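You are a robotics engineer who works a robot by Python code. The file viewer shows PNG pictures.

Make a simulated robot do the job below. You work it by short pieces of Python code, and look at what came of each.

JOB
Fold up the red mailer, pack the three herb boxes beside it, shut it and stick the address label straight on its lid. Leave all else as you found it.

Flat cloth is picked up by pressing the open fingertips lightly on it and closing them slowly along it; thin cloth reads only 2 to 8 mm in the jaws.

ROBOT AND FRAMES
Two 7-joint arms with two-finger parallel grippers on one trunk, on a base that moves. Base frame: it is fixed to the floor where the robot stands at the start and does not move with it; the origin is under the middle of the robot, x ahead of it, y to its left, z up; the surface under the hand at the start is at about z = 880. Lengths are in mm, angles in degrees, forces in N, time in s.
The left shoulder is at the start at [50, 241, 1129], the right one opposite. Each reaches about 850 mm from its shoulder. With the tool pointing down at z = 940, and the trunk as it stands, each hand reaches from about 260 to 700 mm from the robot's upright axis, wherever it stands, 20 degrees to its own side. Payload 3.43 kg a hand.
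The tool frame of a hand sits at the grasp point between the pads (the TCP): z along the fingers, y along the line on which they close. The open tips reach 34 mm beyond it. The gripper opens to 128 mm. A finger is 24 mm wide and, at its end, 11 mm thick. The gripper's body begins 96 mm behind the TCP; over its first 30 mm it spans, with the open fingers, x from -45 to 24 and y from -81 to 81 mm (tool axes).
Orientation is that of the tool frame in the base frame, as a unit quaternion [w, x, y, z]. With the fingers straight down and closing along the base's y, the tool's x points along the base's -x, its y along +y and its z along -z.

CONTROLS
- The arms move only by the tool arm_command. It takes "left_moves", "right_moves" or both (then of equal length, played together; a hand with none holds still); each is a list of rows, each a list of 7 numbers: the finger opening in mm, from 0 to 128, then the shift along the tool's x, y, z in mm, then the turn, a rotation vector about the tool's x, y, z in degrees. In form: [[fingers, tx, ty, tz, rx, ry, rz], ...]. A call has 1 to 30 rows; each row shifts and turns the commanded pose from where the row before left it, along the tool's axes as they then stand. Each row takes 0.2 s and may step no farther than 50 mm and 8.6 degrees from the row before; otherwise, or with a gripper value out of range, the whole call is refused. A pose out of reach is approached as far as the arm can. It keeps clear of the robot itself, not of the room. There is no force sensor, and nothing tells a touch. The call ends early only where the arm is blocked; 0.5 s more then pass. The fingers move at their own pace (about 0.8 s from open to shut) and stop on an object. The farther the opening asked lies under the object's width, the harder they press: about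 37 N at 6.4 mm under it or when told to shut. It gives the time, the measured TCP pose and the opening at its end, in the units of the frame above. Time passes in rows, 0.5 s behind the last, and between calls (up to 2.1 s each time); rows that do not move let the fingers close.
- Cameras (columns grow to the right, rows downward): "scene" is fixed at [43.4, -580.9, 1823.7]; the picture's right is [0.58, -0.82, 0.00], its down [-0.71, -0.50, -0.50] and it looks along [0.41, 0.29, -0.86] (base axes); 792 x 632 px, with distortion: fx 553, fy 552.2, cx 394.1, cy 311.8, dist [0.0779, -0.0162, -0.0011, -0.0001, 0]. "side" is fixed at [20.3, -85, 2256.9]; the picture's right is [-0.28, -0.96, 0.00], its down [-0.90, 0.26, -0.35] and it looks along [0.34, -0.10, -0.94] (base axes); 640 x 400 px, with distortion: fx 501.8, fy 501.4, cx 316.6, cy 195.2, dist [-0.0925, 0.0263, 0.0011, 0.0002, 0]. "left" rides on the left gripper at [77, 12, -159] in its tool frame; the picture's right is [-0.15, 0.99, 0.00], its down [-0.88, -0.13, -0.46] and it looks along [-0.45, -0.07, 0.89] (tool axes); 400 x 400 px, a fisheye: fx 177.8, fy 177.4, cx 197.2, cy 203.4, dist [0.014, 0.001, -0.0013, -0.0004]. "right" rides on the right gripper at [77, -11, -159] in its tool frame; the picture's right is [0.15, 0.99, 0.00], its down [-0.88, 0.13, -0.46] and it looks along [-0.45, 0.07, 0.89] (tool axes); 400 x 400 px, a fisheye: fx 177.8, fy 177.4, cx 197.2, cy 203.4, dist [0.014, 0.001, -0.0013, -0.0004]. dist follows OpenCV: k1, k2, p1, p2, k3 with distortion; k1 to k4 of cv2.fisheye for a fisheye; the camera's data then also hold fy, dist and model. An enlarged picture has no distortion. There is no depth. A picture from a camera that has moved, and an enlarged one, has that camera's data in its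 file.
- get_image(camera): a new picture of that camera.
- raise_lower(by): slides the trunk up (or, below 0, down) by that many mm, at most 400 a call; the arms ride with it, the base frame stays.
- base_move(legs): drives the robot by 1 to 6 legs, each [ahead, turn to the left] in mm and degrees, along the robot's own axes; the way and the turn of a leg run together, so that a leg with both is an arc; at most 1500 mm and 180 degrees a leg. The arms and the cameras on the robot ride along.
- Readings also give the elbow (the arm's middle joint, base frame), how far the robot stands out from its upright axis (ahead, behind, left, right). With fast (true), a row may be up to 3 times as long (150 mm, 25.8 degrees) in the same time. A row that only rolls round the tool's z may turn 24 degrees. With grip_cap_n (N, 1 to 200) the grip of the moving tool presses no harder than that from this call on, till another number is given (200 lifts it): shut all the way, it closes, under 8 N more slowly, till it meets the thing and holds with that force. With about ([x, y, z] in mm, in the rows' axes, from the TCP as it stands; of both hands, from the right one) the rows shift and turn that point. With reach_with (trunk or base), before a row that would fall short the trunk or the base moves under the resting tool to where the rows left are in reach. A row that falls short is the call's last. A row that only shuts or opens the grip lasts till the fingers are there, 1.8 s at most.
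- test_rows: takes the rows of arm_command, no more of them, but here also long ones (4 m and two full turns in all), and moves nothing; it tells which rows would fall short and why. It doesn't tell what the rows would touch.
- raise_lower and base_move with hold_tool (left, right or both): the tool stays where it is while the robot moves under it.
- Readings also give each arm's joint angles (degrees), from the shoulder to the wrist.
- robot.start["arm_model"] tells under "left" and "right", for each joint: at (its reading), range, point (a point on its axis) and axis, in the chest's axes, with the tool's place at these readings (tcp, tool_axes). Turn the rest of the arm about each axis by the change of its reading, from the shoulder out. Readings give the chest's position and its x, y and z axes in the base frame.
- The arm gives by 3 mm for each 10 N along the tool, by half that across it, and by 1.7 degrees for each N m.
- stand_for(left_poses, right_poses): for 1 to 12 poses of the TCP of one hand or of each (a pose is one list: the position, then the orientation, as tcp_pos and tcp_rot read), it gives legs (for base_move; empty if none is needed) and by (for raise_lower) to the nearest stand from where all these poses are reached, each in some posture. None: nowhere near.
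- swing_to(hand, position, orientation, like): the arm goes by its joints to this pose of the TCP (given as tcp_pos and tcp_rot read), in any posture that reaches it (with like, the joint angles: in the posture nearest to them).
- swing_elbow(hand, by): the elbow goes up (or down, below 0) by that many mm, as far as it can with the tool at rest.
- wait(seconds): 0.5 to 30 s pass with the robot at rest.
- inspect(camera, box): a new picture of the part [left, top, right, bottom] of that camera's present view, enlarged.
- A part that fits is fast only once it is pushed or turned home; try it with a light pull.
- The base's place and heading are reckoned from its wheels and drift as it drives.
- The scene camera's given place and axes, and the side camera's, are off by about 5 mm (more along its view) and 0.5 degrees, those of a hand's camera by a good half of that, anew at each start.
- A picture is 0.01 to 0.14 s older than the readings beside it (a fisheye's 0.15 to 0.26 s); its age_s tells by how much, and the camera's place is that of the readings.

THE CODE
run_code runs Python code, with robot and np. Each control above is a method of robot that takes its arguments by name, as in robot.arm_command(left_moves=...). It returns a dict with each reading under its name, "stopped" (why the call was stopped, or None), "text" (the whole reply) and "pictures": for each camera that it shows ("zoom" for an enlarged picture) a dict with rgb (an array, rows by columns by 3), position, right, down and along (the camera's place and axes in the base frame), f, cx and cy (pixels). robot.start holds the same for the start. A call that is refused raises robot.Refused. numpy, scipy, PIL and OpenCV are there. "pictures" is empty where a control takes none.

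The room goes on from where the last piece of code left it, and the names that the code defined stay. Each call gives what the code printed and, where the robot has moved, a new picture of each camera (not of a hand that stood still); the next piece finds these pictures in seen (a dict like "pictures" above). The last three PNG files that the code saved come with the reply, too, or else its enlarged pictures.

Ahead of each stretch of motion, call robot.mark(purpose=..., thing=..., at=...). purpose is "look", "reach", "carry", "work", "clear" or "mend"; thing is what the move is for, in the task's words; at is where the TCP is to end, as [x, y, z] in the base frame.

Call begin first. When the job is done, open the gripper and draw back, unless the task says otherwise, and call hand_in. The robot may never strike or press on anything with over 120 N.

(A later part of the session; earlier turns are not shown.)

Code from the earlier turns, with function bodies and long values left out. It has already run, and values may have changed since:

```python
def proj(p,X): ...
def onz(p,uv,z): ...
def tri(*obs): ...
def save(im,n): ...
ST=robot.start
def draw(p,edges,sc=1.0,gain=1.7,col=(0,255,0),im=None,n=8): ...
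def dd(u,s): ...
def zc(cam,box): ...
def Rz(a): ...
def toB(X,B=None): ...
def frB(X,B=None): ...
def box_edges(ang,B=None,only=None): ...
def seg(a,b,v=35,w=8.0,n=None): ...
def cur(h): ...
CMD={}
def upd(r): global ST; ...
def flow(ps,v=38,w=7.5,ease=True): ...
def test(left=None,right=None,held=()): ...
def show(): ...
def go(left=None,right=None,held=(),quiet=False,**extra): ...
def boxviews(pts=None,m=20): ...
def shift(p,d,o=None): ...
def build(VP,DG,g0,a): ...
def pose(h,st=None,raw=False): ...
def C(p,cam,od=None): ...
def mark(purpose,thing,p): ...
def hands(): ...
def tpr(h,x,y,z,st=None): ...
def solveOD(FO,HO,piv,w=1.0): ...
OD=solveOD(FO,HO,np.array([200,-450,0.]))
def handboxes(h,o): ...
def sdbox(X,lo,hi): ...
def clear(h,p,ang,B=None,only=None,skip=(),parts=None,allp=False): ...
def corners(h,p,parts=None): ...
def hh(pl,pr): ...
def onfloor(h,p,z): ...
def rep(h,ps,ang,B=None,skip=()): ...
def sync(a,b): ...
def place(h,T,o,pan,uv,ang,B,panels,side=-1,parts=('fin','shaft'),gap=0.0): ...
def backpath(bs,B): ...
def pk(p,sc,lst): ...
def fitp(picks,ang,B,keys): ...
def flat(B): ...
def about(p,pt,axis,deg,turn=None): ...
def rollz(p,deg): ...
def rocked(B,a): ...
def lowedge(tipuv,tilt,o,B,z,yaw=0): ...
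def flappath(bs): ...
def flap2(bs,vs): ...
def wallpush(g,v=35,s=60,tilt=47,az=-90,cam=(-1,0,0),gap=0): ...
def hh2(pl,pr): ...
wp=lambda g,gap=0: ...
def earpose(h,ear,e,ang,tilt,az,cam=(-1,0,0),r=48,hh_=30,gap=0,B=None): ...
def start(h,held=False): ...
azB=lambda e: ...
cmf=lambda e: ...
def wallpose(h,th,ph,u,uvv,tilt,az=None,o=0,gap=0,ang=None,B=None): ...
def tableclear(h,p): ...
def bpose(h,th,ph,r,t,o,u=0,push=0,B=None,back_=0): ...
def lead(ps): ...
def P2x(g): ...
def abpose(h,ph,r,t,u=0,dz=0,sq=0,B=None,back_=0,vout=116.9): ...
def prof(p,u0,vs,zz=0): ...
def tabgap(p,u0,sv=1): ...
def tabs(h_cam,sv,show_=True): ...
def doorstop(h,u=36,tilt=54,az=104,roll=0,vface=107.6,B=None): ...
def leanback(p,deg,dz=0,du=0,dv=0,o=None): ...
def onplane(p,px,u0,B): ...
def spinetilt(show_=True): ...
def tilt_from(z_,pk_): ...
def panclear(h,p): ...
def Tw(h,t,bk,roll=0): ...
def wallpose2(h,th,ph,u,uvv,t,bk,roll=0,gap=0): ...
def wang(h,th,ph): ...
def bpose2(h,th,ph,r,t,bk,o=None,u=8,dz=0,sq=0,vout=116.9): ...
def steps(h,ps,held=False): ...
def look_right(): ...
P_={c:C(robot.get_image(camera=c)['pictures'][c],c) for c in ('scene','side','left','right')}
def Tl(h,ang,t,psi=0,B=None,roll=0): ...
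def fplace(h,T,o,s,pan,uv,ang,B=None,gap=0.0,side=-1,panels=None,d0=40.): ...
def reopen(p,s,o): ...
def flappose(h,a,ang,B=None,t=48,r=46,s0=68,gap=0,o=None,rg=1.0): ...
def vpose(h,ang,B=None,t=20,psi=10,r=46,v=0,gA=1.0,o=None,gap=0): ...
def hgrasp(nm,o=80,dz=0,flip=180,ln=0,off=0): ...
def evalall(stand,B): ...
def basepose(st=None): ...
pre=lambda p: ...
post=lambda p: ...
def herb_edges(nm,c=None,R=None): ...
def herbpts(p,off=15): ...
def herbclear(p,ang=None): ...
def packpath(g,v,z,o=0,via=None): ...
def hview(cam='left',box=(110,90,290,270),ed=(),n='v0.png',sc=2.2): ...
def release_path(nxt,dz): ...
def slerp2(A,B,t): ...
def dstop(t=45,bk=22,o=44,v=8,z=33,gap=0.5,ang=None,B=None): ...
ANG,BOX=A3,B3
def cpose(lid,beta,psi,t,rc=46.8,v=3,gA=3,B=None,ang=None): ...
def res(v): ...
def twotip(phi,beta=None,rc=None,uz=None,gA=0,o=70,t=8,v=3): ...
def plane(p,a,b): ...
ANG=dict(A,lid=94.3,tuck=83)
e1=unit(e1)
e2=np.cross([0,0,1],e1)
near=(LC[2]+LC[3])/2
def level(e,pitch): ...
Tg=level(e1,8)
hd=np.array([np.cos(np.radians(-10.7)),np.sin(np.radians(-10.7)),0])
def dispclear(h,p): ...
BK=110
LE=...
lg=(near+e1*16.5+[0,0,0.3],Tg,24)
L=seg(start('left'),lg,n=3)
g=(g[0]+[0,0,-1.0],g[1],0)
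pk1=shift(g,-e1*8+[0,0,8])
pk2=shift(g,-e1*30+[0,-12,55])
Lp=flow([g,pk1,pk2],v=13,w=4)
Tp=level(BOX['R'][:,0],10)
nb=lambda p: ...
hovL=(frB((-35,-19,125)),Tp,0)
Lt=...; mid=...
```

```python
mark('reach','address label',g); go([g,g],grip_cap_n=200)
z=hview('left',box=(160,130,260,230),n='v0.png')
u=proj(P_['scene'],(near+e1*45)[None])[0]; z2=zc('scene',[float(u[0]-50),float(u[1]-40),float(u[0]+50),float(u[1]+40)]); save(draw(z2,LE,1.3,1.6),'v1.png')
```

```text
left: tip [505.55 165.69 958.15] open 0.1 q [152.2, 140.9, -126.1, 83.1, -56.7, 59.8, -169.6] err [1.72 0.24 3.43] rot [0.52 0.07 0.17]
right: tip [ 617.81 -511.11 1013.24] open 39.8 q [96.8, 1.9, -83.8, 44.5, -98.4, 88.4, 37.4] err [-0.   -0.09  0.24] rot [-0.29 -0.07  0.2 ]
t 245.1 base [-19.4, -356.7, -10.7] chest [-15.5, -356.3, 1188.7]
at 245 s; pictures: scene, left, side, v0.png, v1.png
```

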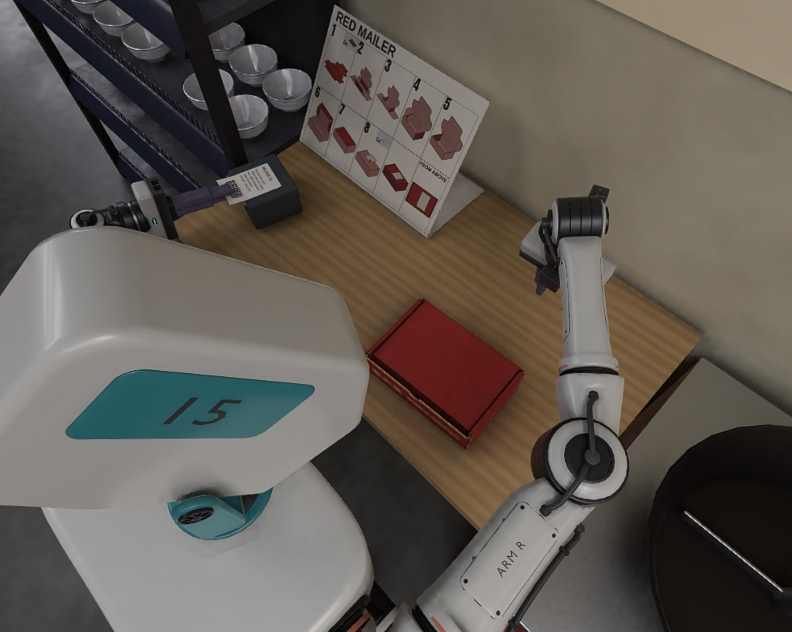

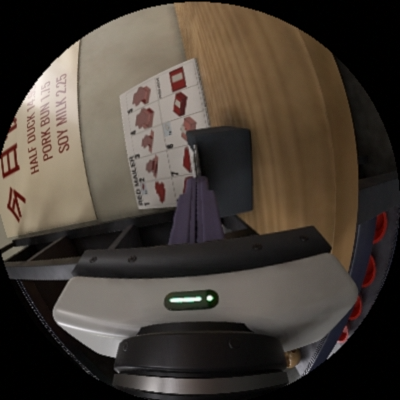

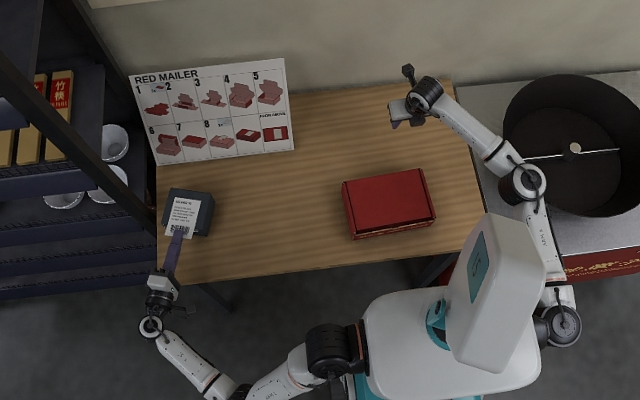

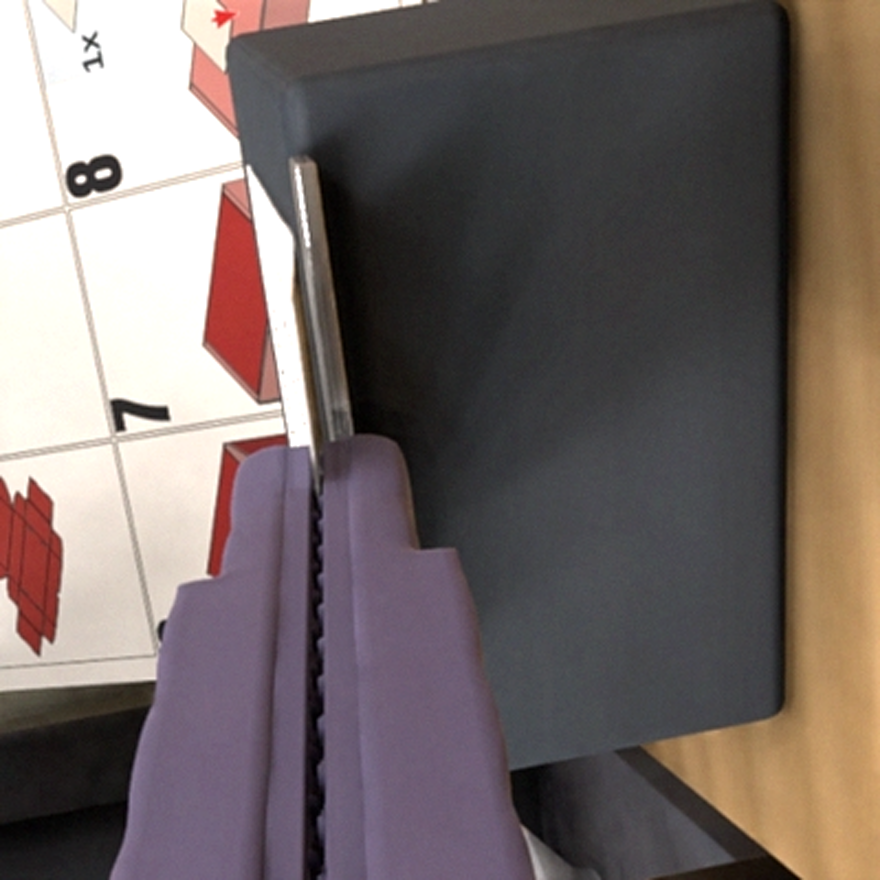

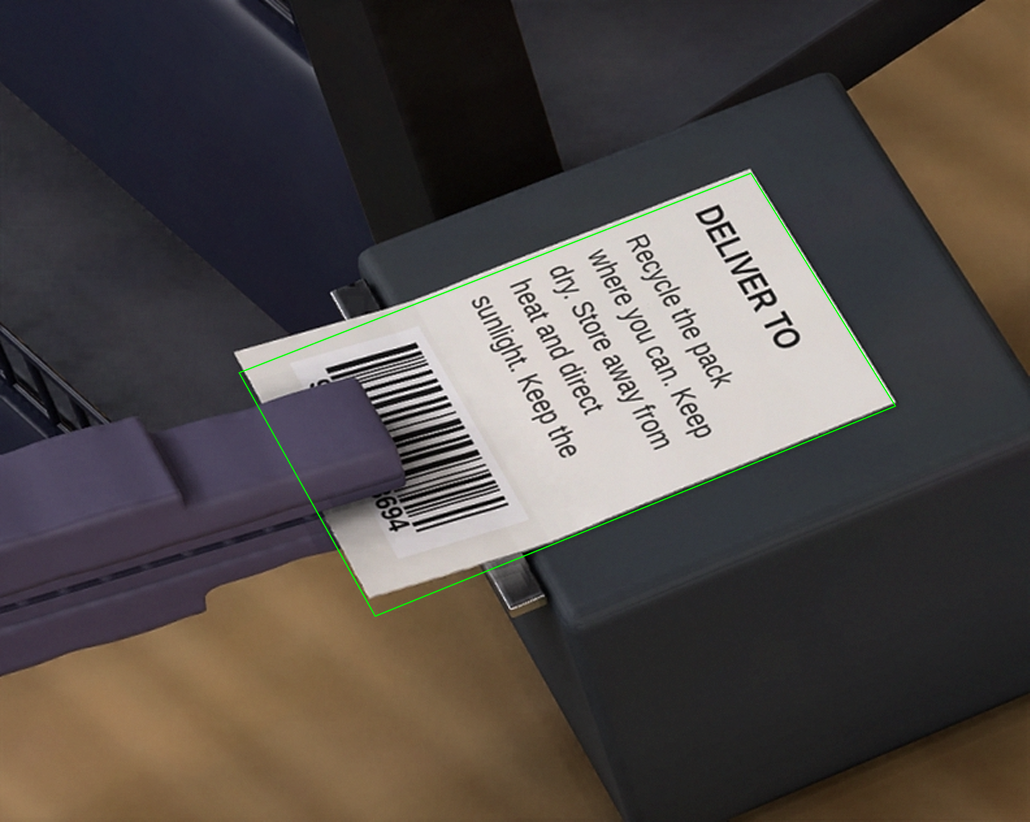

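```python
g=start('left',True)
Lp=flow([g,shift(g,e1*1+[0,0,16]),shift(g,e1*2+[0,0,34]),shift(g,-e1*2+[0,-2,58])],v=11,w=4)
if test(Lp,held=['left']):
    mark('carry','address label',Lp[-1]); go(Lp,held=['left'])
    z=hview('left',box=(150,110,280,240),n='v0.png')
    u=proj(P_['scene'],(near+e1*45+[0,0,25])[None])[0]; z2=zc('scene',[float(u[0]-55),float(u[1]-44),float(u[0]+55),float(u[1]+44)]); save(draw(z2,LE,1.3,1.6),'v1.png')
    u=proj(P_['side'],(near+e1*45+[0,0,25])[None])[0]; z1=zc('side',[float(u[0]-50),float(u[1]-38),float(u[0]+50),float(u[1]+38)]); save(draw(z1,LE,2,1.6),'v2.png')
```

```text
test 6 rows: every row is in reach
left: tip [ 504.33  163.1  1011.29] open 0.1 q [147.9, 137.9, -120.8, 89.9, -57.9, 58.2, -160.1] err [ 2.32 -1.18 -1.42] rot [-0.25 -0.08  0.17]
right: tip [ 618.11 -510.91 1013.04] open 39.8 q [96.8, 1.9, -83.8, 44.5, -98.4, 88.4, 37.4] err [0.3  0.11 0.04] rot [-0.29 -0.07  0.2 ]
t 246.8 base [-19.4, -356.7, -10.7] chest [-15.1, -356.0, 1188.8]
at 247 s; pictures: scene, left, side, v0.png, v1.png, v2.png
```

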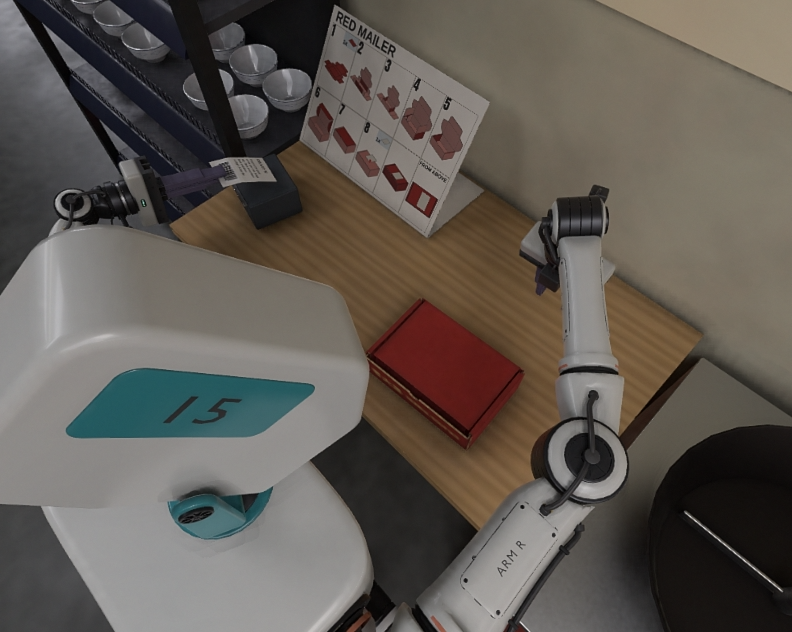

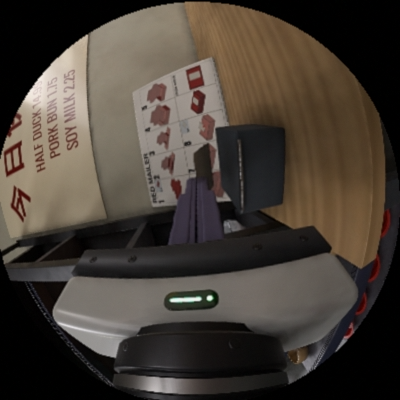

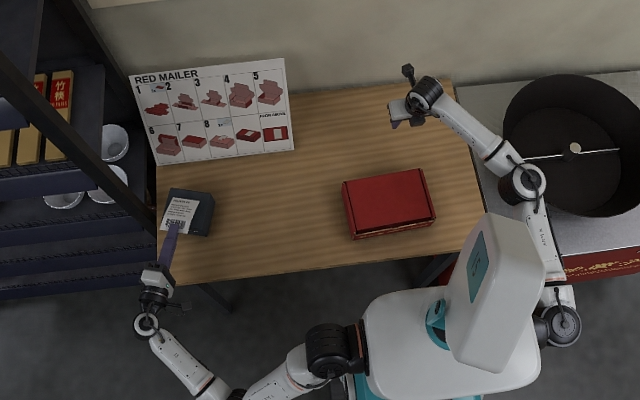

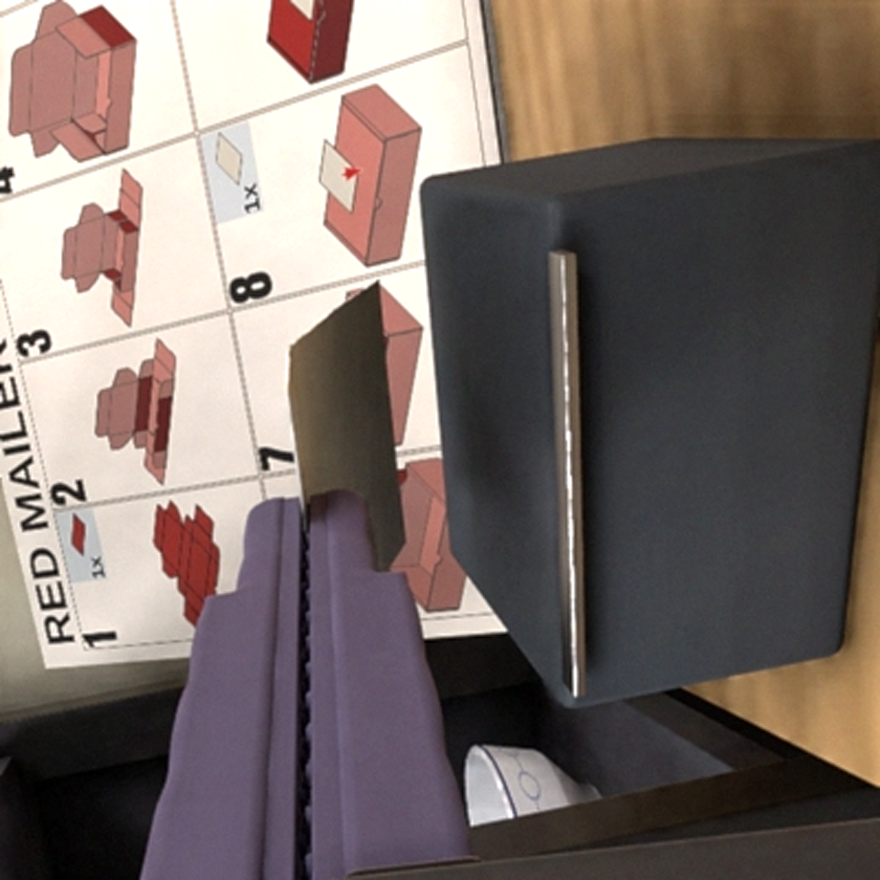

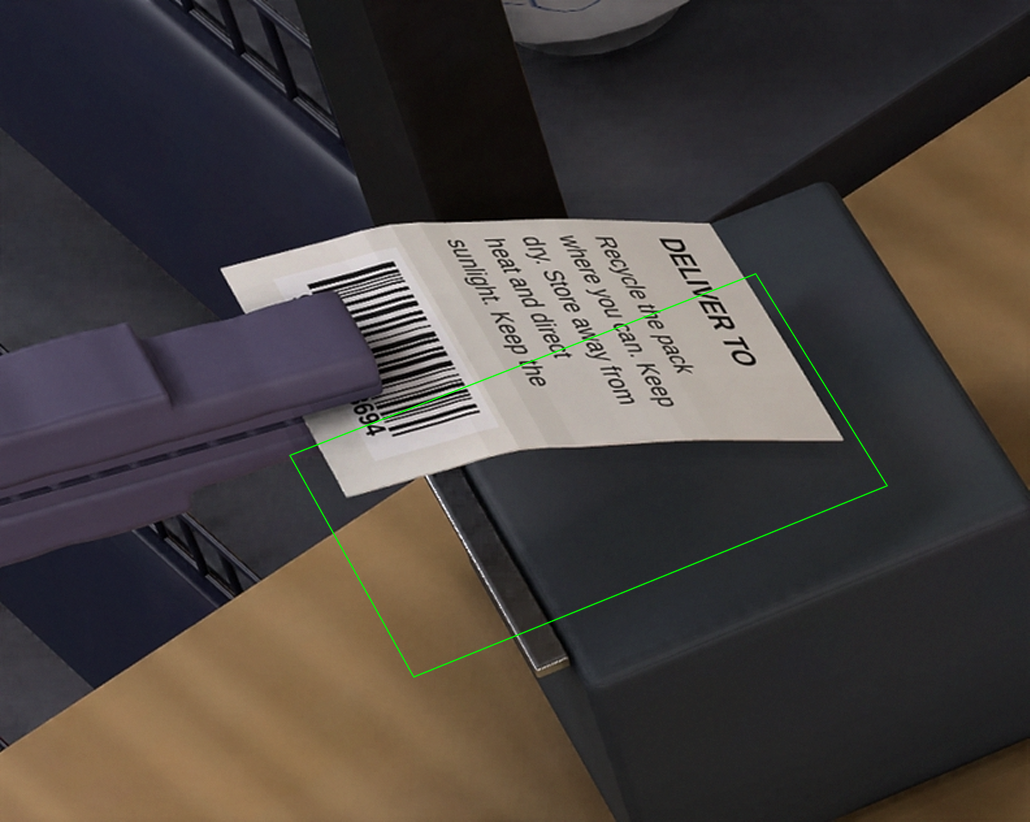

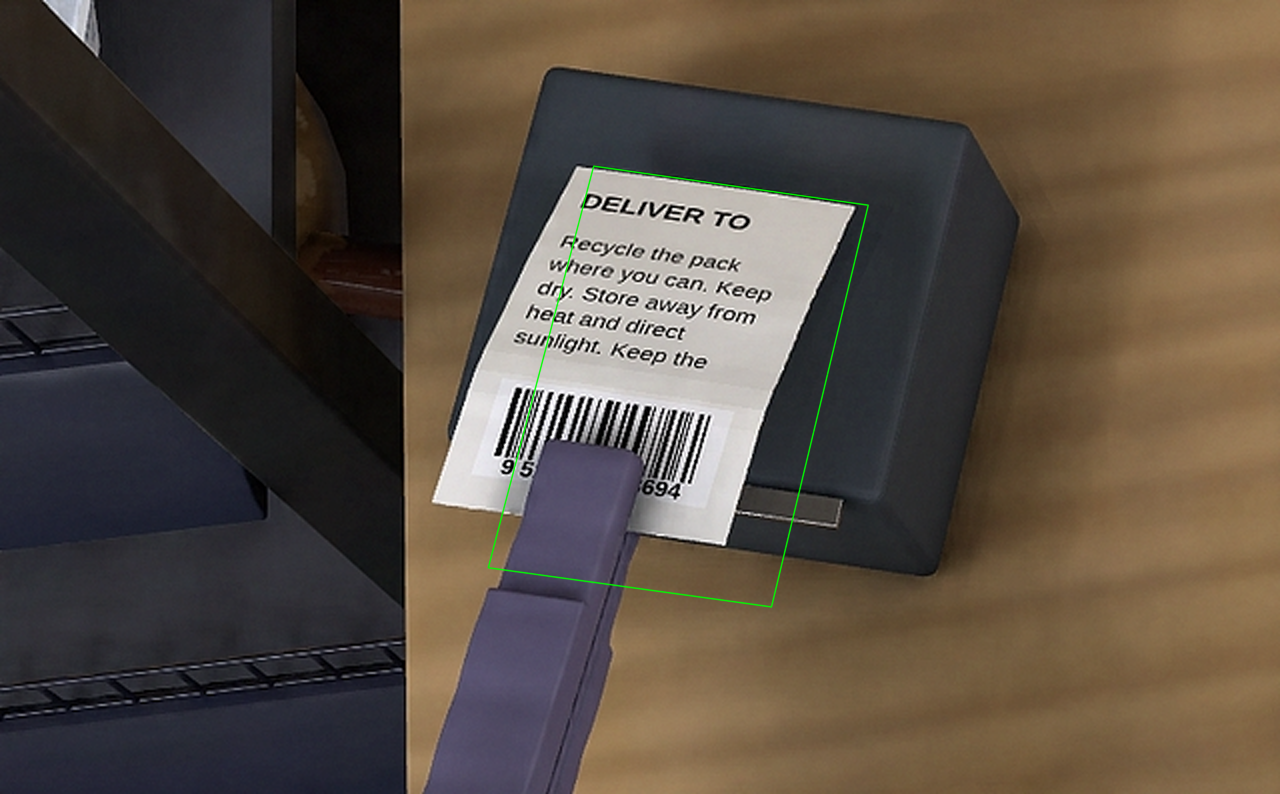

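```python
l=cur('left'); LT=[]
for a_,b_ in (((712,223),(577,166)),((843,441),(855,206)),((346,497),(726,545)),((220,268),(432,503))):
    X,r_=tri((z2,dd(a_,1.3)),(z1,dd(b_,2))); LT.append((X-l[0])@l[1]); print(X.round(1),r_,LT[-1].round(1))
LT=np.array(LT); print('yaw in hand',np.degrees(np.arctan2(LT[0,2]-LT[1,2],LT[1,0]-LT[0,0])),np.degrees(np.arctan2(LT[3,2]-LT[2,2],LT[2,0]-LT[3,0])))
mark('carry','address label',shift(l,-hd*BK))
r=upd(robot.base_move(legs=[[-BK,0]])); CMD.clear(); print(r['stopped']); show()
u=proj(P_['scene'],cur('right')[0][None])[0]; zz=zc('scene',[float(u[0]-45),float(u[1]-36),float(u[0]+45),float(u[1]+36)]); save(draw(zz,hands(),1.3,2.2),'v0.png')
u=proj(P_['scene'],cur('left')[0][None])[0]; zz2=zc('scene',[float(u[0]-35),float(u[1]-36),float(u[0]+65),float(u[1]+44)]); save(draw(zz2,hands(),1.3,1.8),'v1.png')
u=proj(P_['side'],cur('left')[0][None])[0]; zz3=zc('side',[float(u[0]-40),float(u[1]-45),float(u[0]+40),float(u[1]+15)]); save(draw(zz3,hands(),1.8,1.8),'v2.png')
```

```text
[600.  159.  976.8] [0.3, 0.3] [-36.   21.6  92.7]
[567.4  90.5 976.1] [0.0, 0.0] [39.8 22.2 91.7]
[ 471.1  135.  1014.8] [0.1, 0.1] [ 39.4  -0.9 -18.8]
[ 503.3  203.8 1015.1] [0.3, 0.3] [-36.6  -1.1 -18.2]
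yaw in hand 0.7714681638205704 0.45488993065797656
None
left: tip [ 394.4   184.64 1011.52] open 0.1 q [148.0, 137.9, -120.8, 89.6, -57.9, 58.3, -160.3]
right: tip [ 507.64 -490.61 1013.64] open 39.8 q [96.8, 1.9, -83.8, 44.5, -98.4, 88.4, 37.4]
t 248.4 base [-126.3, -333.7, -10.5] chest [-125.0, -336.8, 1187.0]
at 248 s; pictures: scene, right, left, side, v0.png, v1.png, v2.png
```

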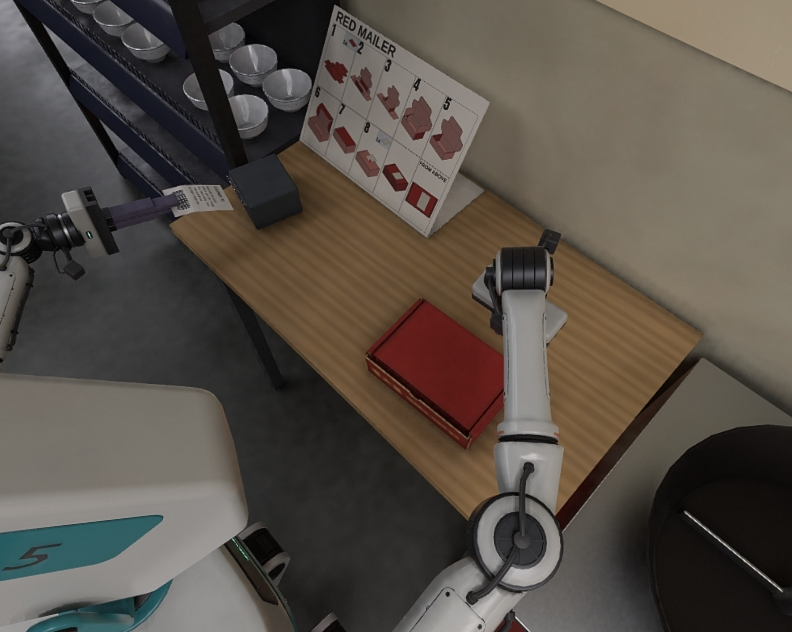

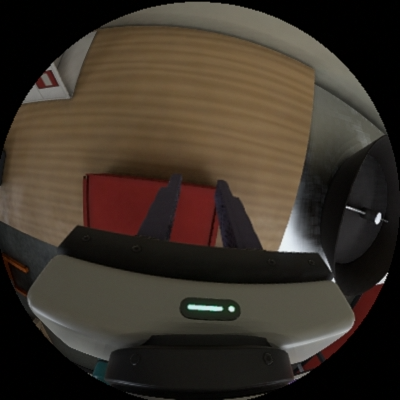

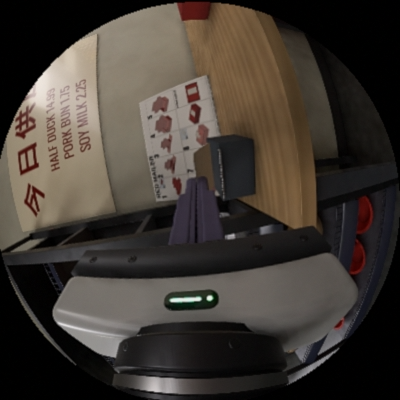

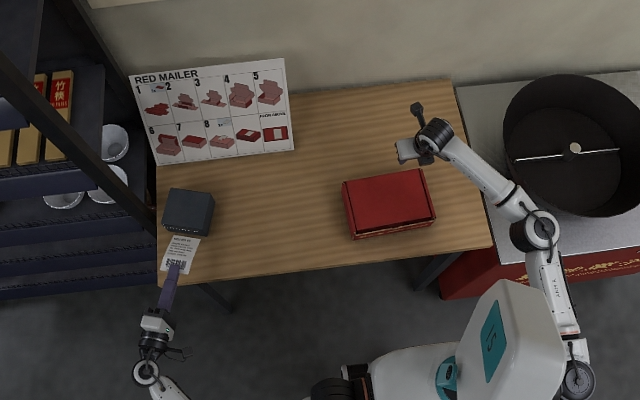

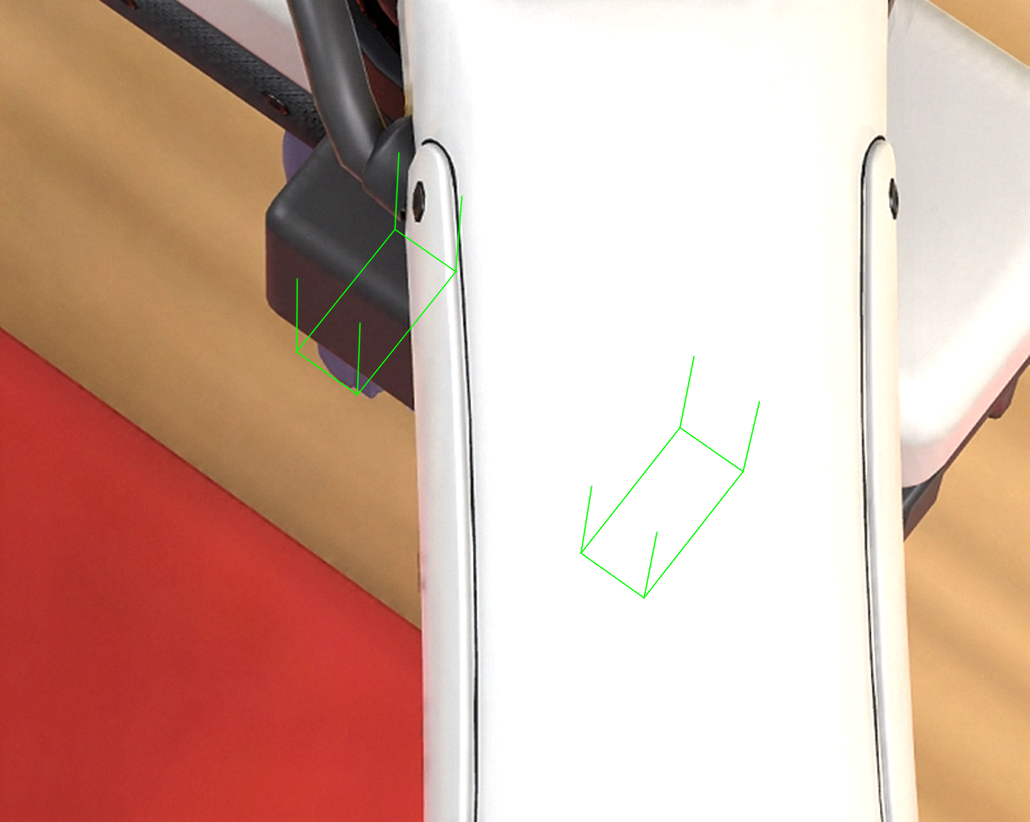

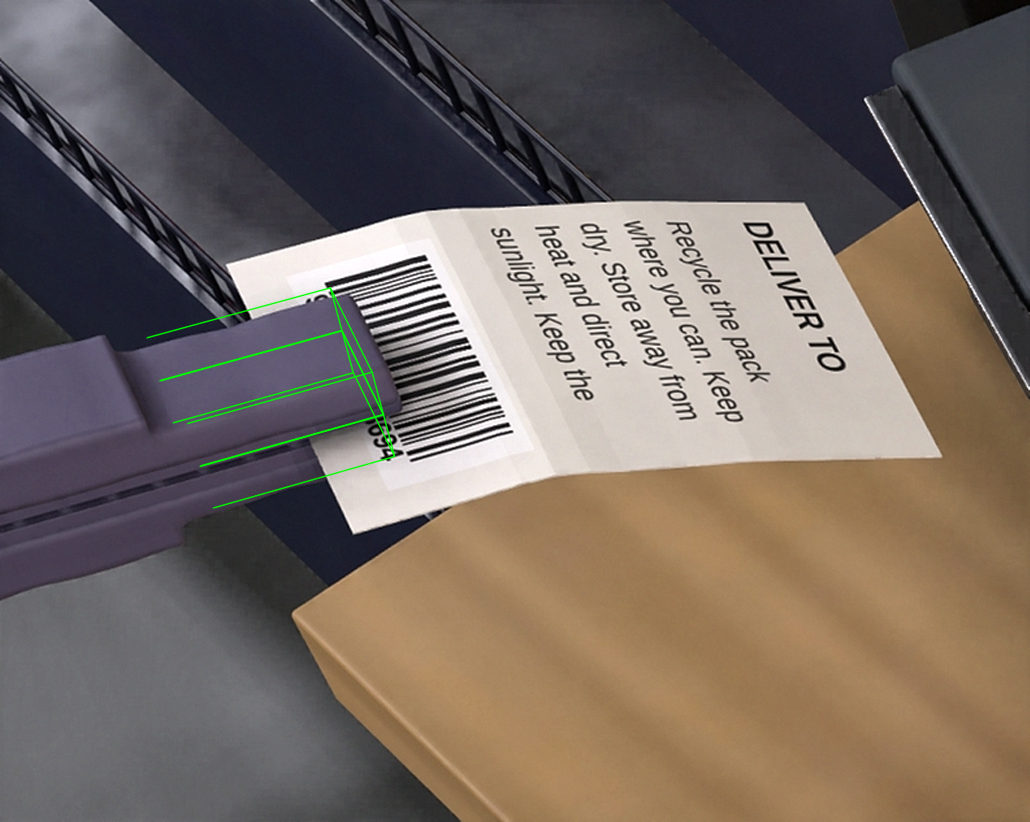

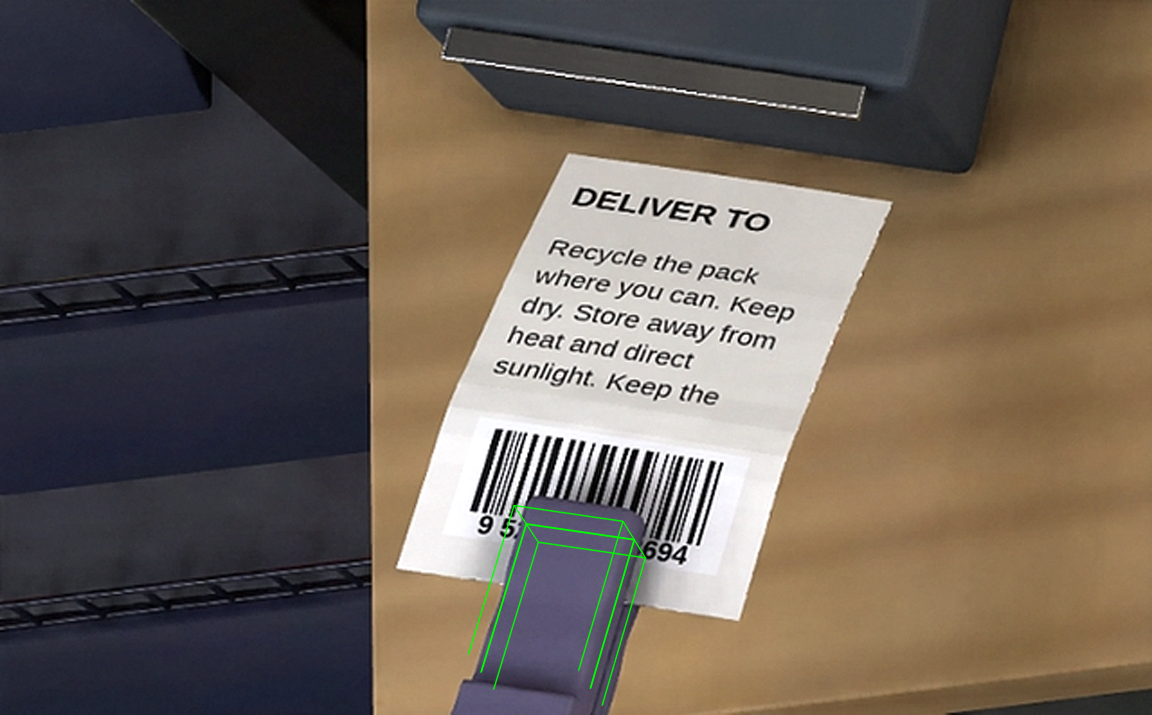

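```python
l=cur('left'); D=[]
for k,(a_,b_) in enumerate((((805,203),(569,154)),((941,457),(892,202)),((353,534),(739,620)),((227,264),(397,569)))):
    X,r_=tri((zz2,dd(a_,1.3)),(zz3,dd(b_,1.8))); D.append(X-(l[0]+l[1]@LT[k])); print(D[-1].round(1),r_)
OD['t']=OD['t']+np.r_[np.mean(D[2:],0)[:2],0]; print(OD)
pts2=np.array([x for e in box_edges(ANG) for x in e]); V=boxviews(pts2,8)
for i,p in enumerate(V): save(draw(p,[],1.6 if i==0 else 2,2.3),'v%d.png'%i)
Rw=C(robot.get_image(camera='right')['pictures']['right'],'right'); zR=zc('right',[75,130,235,290]); save(draw(zR,box_edges(ANG,only=['lid']),2.2,2.3),'v2.png')
```

```text
[ 2.4 -1.8 -1.3] [0.3, 0.3]
[ 2.9 -1.7 -1.3] [0.0, 0.0]
[ 3.8 -1.7 -1.4] [0.0, 0.0]
[ 3.6 -1.9 -1.4] [0.3, 0.3]
{'R': array([[ 1.,  0.,  0.],
       [-0.,  1., -0.],
       [-0.,  0.,  1.]]), 't': array([ 4.09,  3.06, -0.06])}
at 248 s; pictures: v0.png, v1.png, v2.png
```

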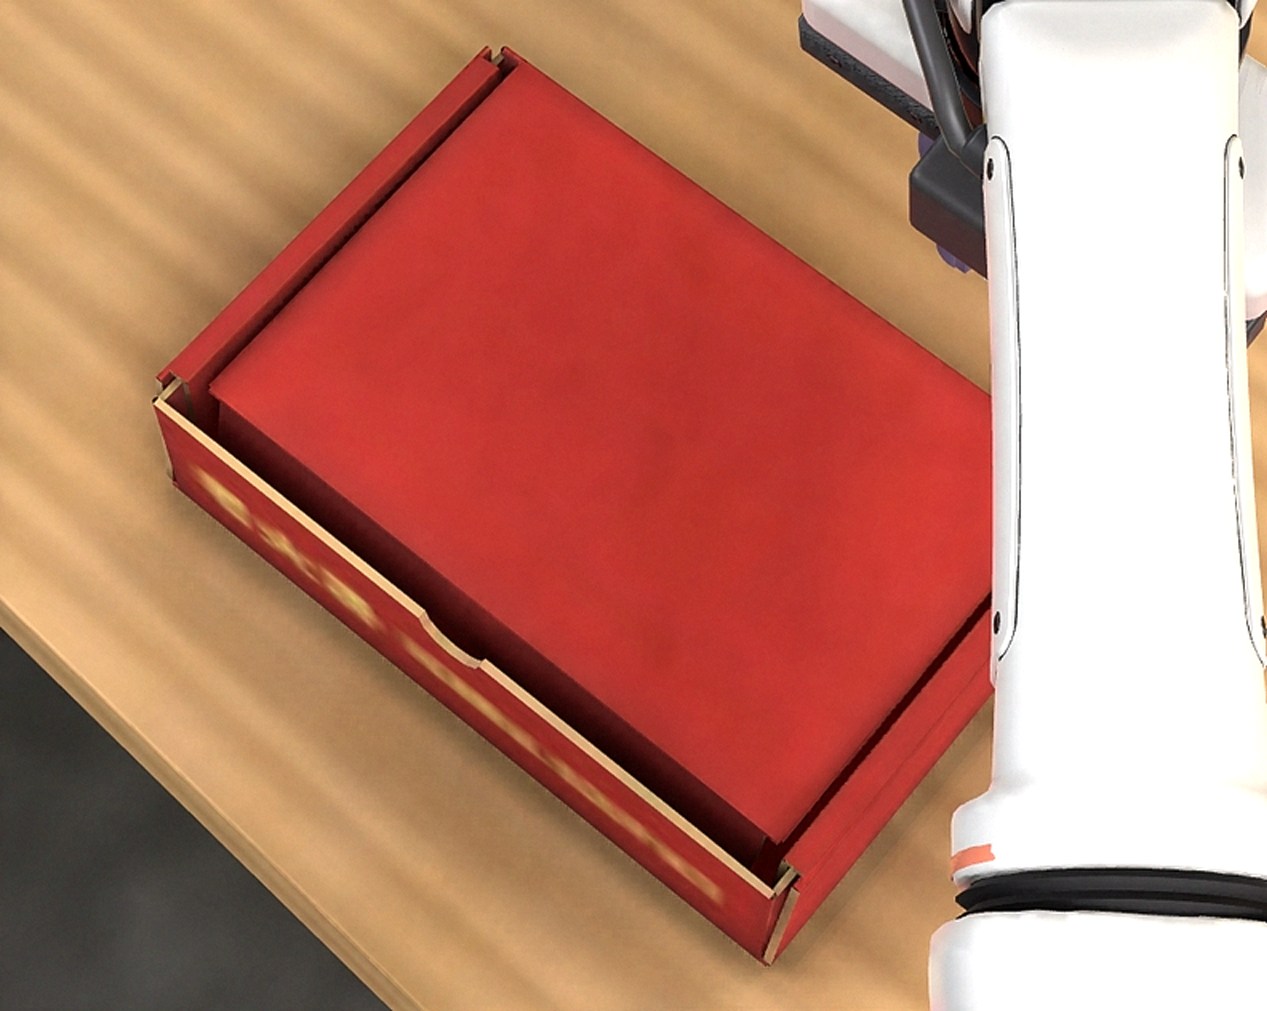

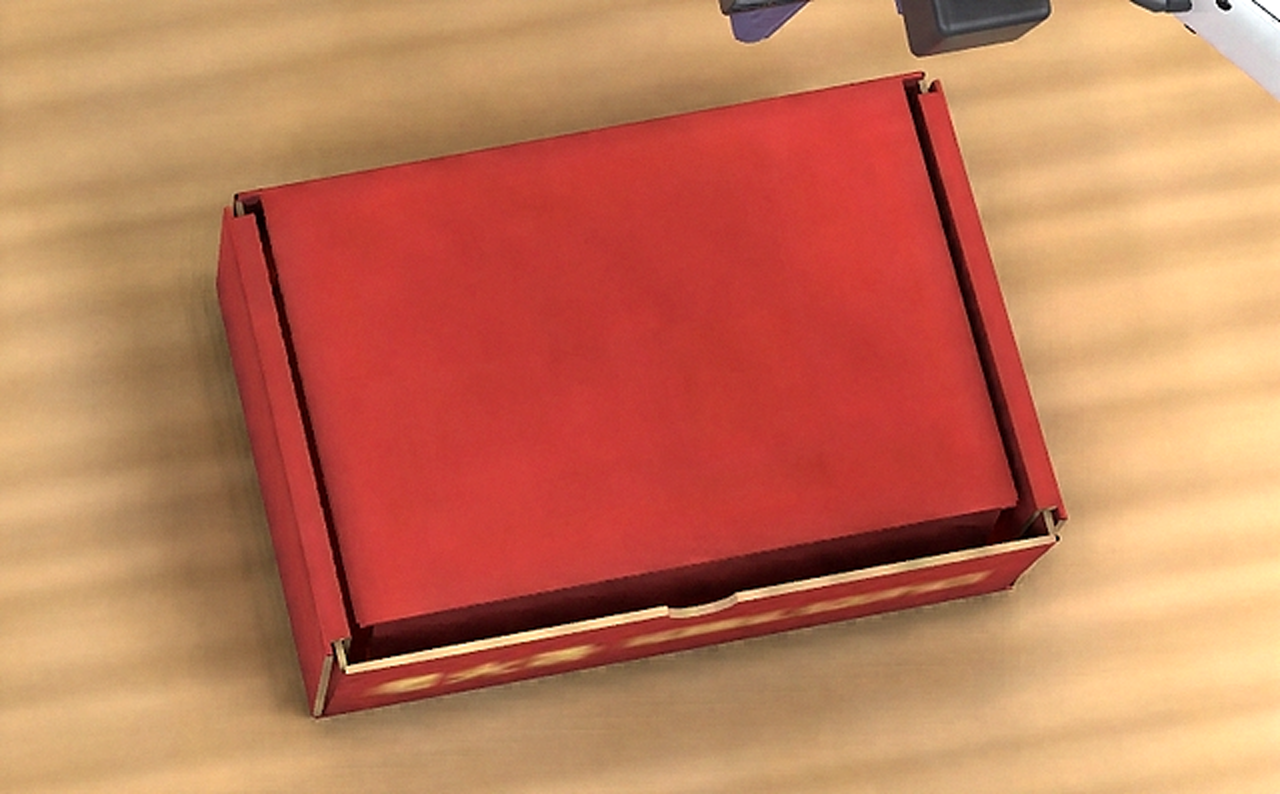

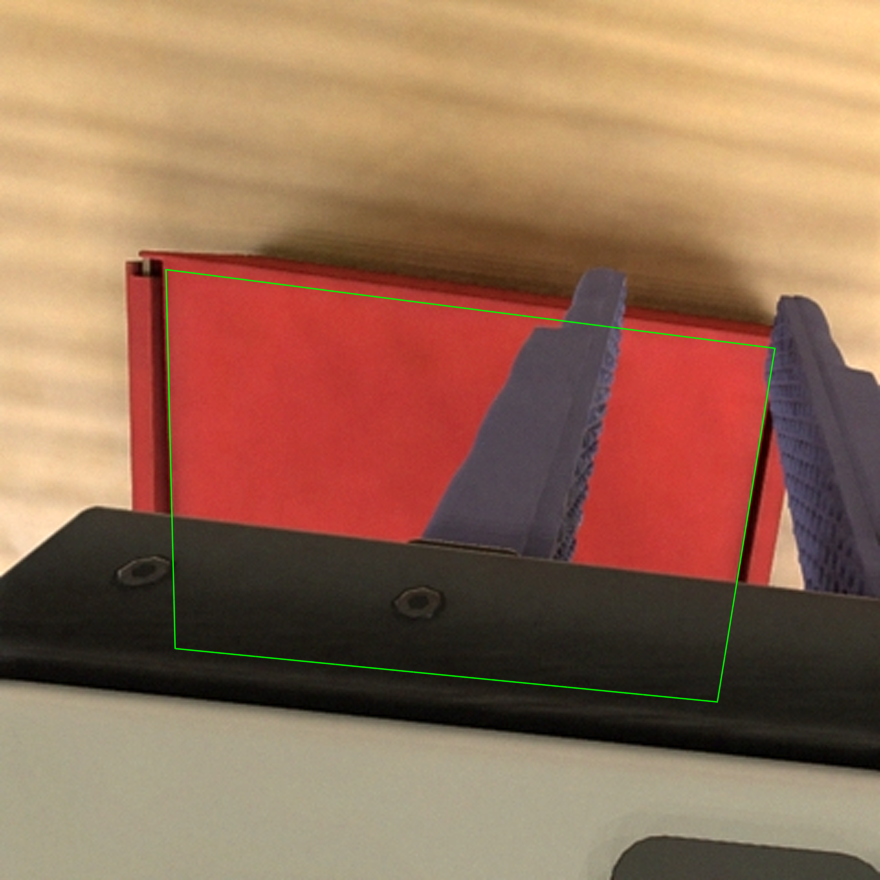

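```python
Q={}
for n,a_,b_ in (('lidFL',(209,390),(360,627)),('lidFR',(781,843),(1017,504)),('hingeL',(503,49),(237,196)),('FtopL',(156,401),(346,671)),('FtopR',(776,896),(1057,539)),('botL',(173,485),(316,716)),('botR',(768,965),(1010,590)),('spineL',(172,375),(345,641))):
    X,r_=tri((V[0],dd(a_,1.6)),(V[1],dd(b_,2))); Q[n]=X; print(n,toB(X).round(1),r_)
hR=onz(V[1],dd((922,74),2),Q['hingeL'][2]); print('hingeR',toB(hR).round(1))
for a_,b_ in ((Q['lidFL'],Q['lidFR']),(Q['hingeL'],hR),(Q['FtopL'],Q['FtopR']),(Q['botL'],Q['botR'])):
    d=a_-b_; print(round(np.degrees(np.arctan2(d[1],d[0]))-90,2))
```

```text
lidFL [-66.4 104.4  67.2] [0.3, 0.3]
lidFR [ -66.8 -104.7   66.6] [0.5, 0.5]
hingeL [ 78.7 111.9  72.2] [0.0, 0.0]
FtopL [-80.5 112.3  71.3] [0.3, 0.3]
FtopR [ -80.8 -112.9   69.7] [0.7, 0.7]
botL [-73.7 115.4  -2. ] [0.2, 0.2]
botR [ -74.4 -115.5   -4.1] [0.8, 0.8]
spineL [-73.6 111.6  79.1] [0.0, 0.0]
hingeR [  77.5 -112.8   72.2]
-5.62
-5.84
-5.6
-5.69
at 248 s; pictures: none, as the robot has not moved
```

```python
BOX=dict(c=frB((-0.3,0,0)),R=Rz(-5.7)); ANG.update(lid=95.8,tuck=84)
eL=Rz(-5.3)[:,0]
def lpose(u,z,pitch,v=-17.3,o=0): return (frB((u,v,z)),level(eL,pitch),o)
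a=start('left'); hovL=lpose(-21,128,14)
mid=(np.array([452.,-100,1028]),slerp2(a[1],hovL[1],0.5),0); mid2=(frB((-18,110,146)),slerp2(a[1],hovL[1],0.85),0)
m0=(np.array([415.,95,1024]),slerp2(a[1],hovL[1],0.15),0)
Lt=flow([(a[0],a[1],0),m0,mid,mid2,lpose(-21,139,14,v=10),hovL],v=40,w=6)
def labpts(p): return p[0]+LT@p[1].T
print(len(Lt),[round(labpts(p)[:,2].min()-883) for p in Lt],min(hh2(p,cur('right')) for p in Lt[-6:]))
print([round(float(sdbox(np.c_[(labpts(p)-near)@e1,(labpts(p)-near)@e2,(labpts(p)-near)[:,2]],(24,-62,-75),(145,62,0)).min())) for p in Lt[:8]])
if test(Lt+[lpose(-31,84,20),lpose(-58,95,20)]):
    mark('carry','address label',lpose(-31,84,20)); go(Lt)
    V=boxviews(pts2,8); l=cur('left'); X=labpts(l); LEh=[(X[i],X[(i+1)%4]) for i in range(4)]
    for i,p in enumerate(V): save(draw(p,LEh+box_edges(ANG,only=['lid']),1.6 if i==0 else 2,1.8),'v%d.png'%i)
    z=hview('left',box=(150,110,280,240),n='v2.png')
```

```text
16 [97, 102, 105, 105, 106, 106, 106, 106, 105, 105, 104, 104, 102, 99, 94, 84] (94, 'fin-1', 'fin-1')
[27, 30, 33, 44, 68, 99, 134, 175]
test 18 rows: every row is in reach
left: tip [ 406.25 -429.08 1012.93] open 0.1 q [96.7, 1.8, -116.9, 114.3, 21.3, -106.8, -145.5] err [ 2.28 -1.74  1.93] rot [-0.15 -0.12  0.03]
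right: tip [ 510.43 -492.61 1014.34] open 39.8 q [96.6, 1.9, -83.2, 44.5, -99.0, 88.7, 37.4]
t 253.3 base [-126.7, -333.6, -10.5] chest [-127.0, -335.9, 1188.1]
at 253 s; pictures: scene, left, side, v0.png, v1.png, v2.png
```

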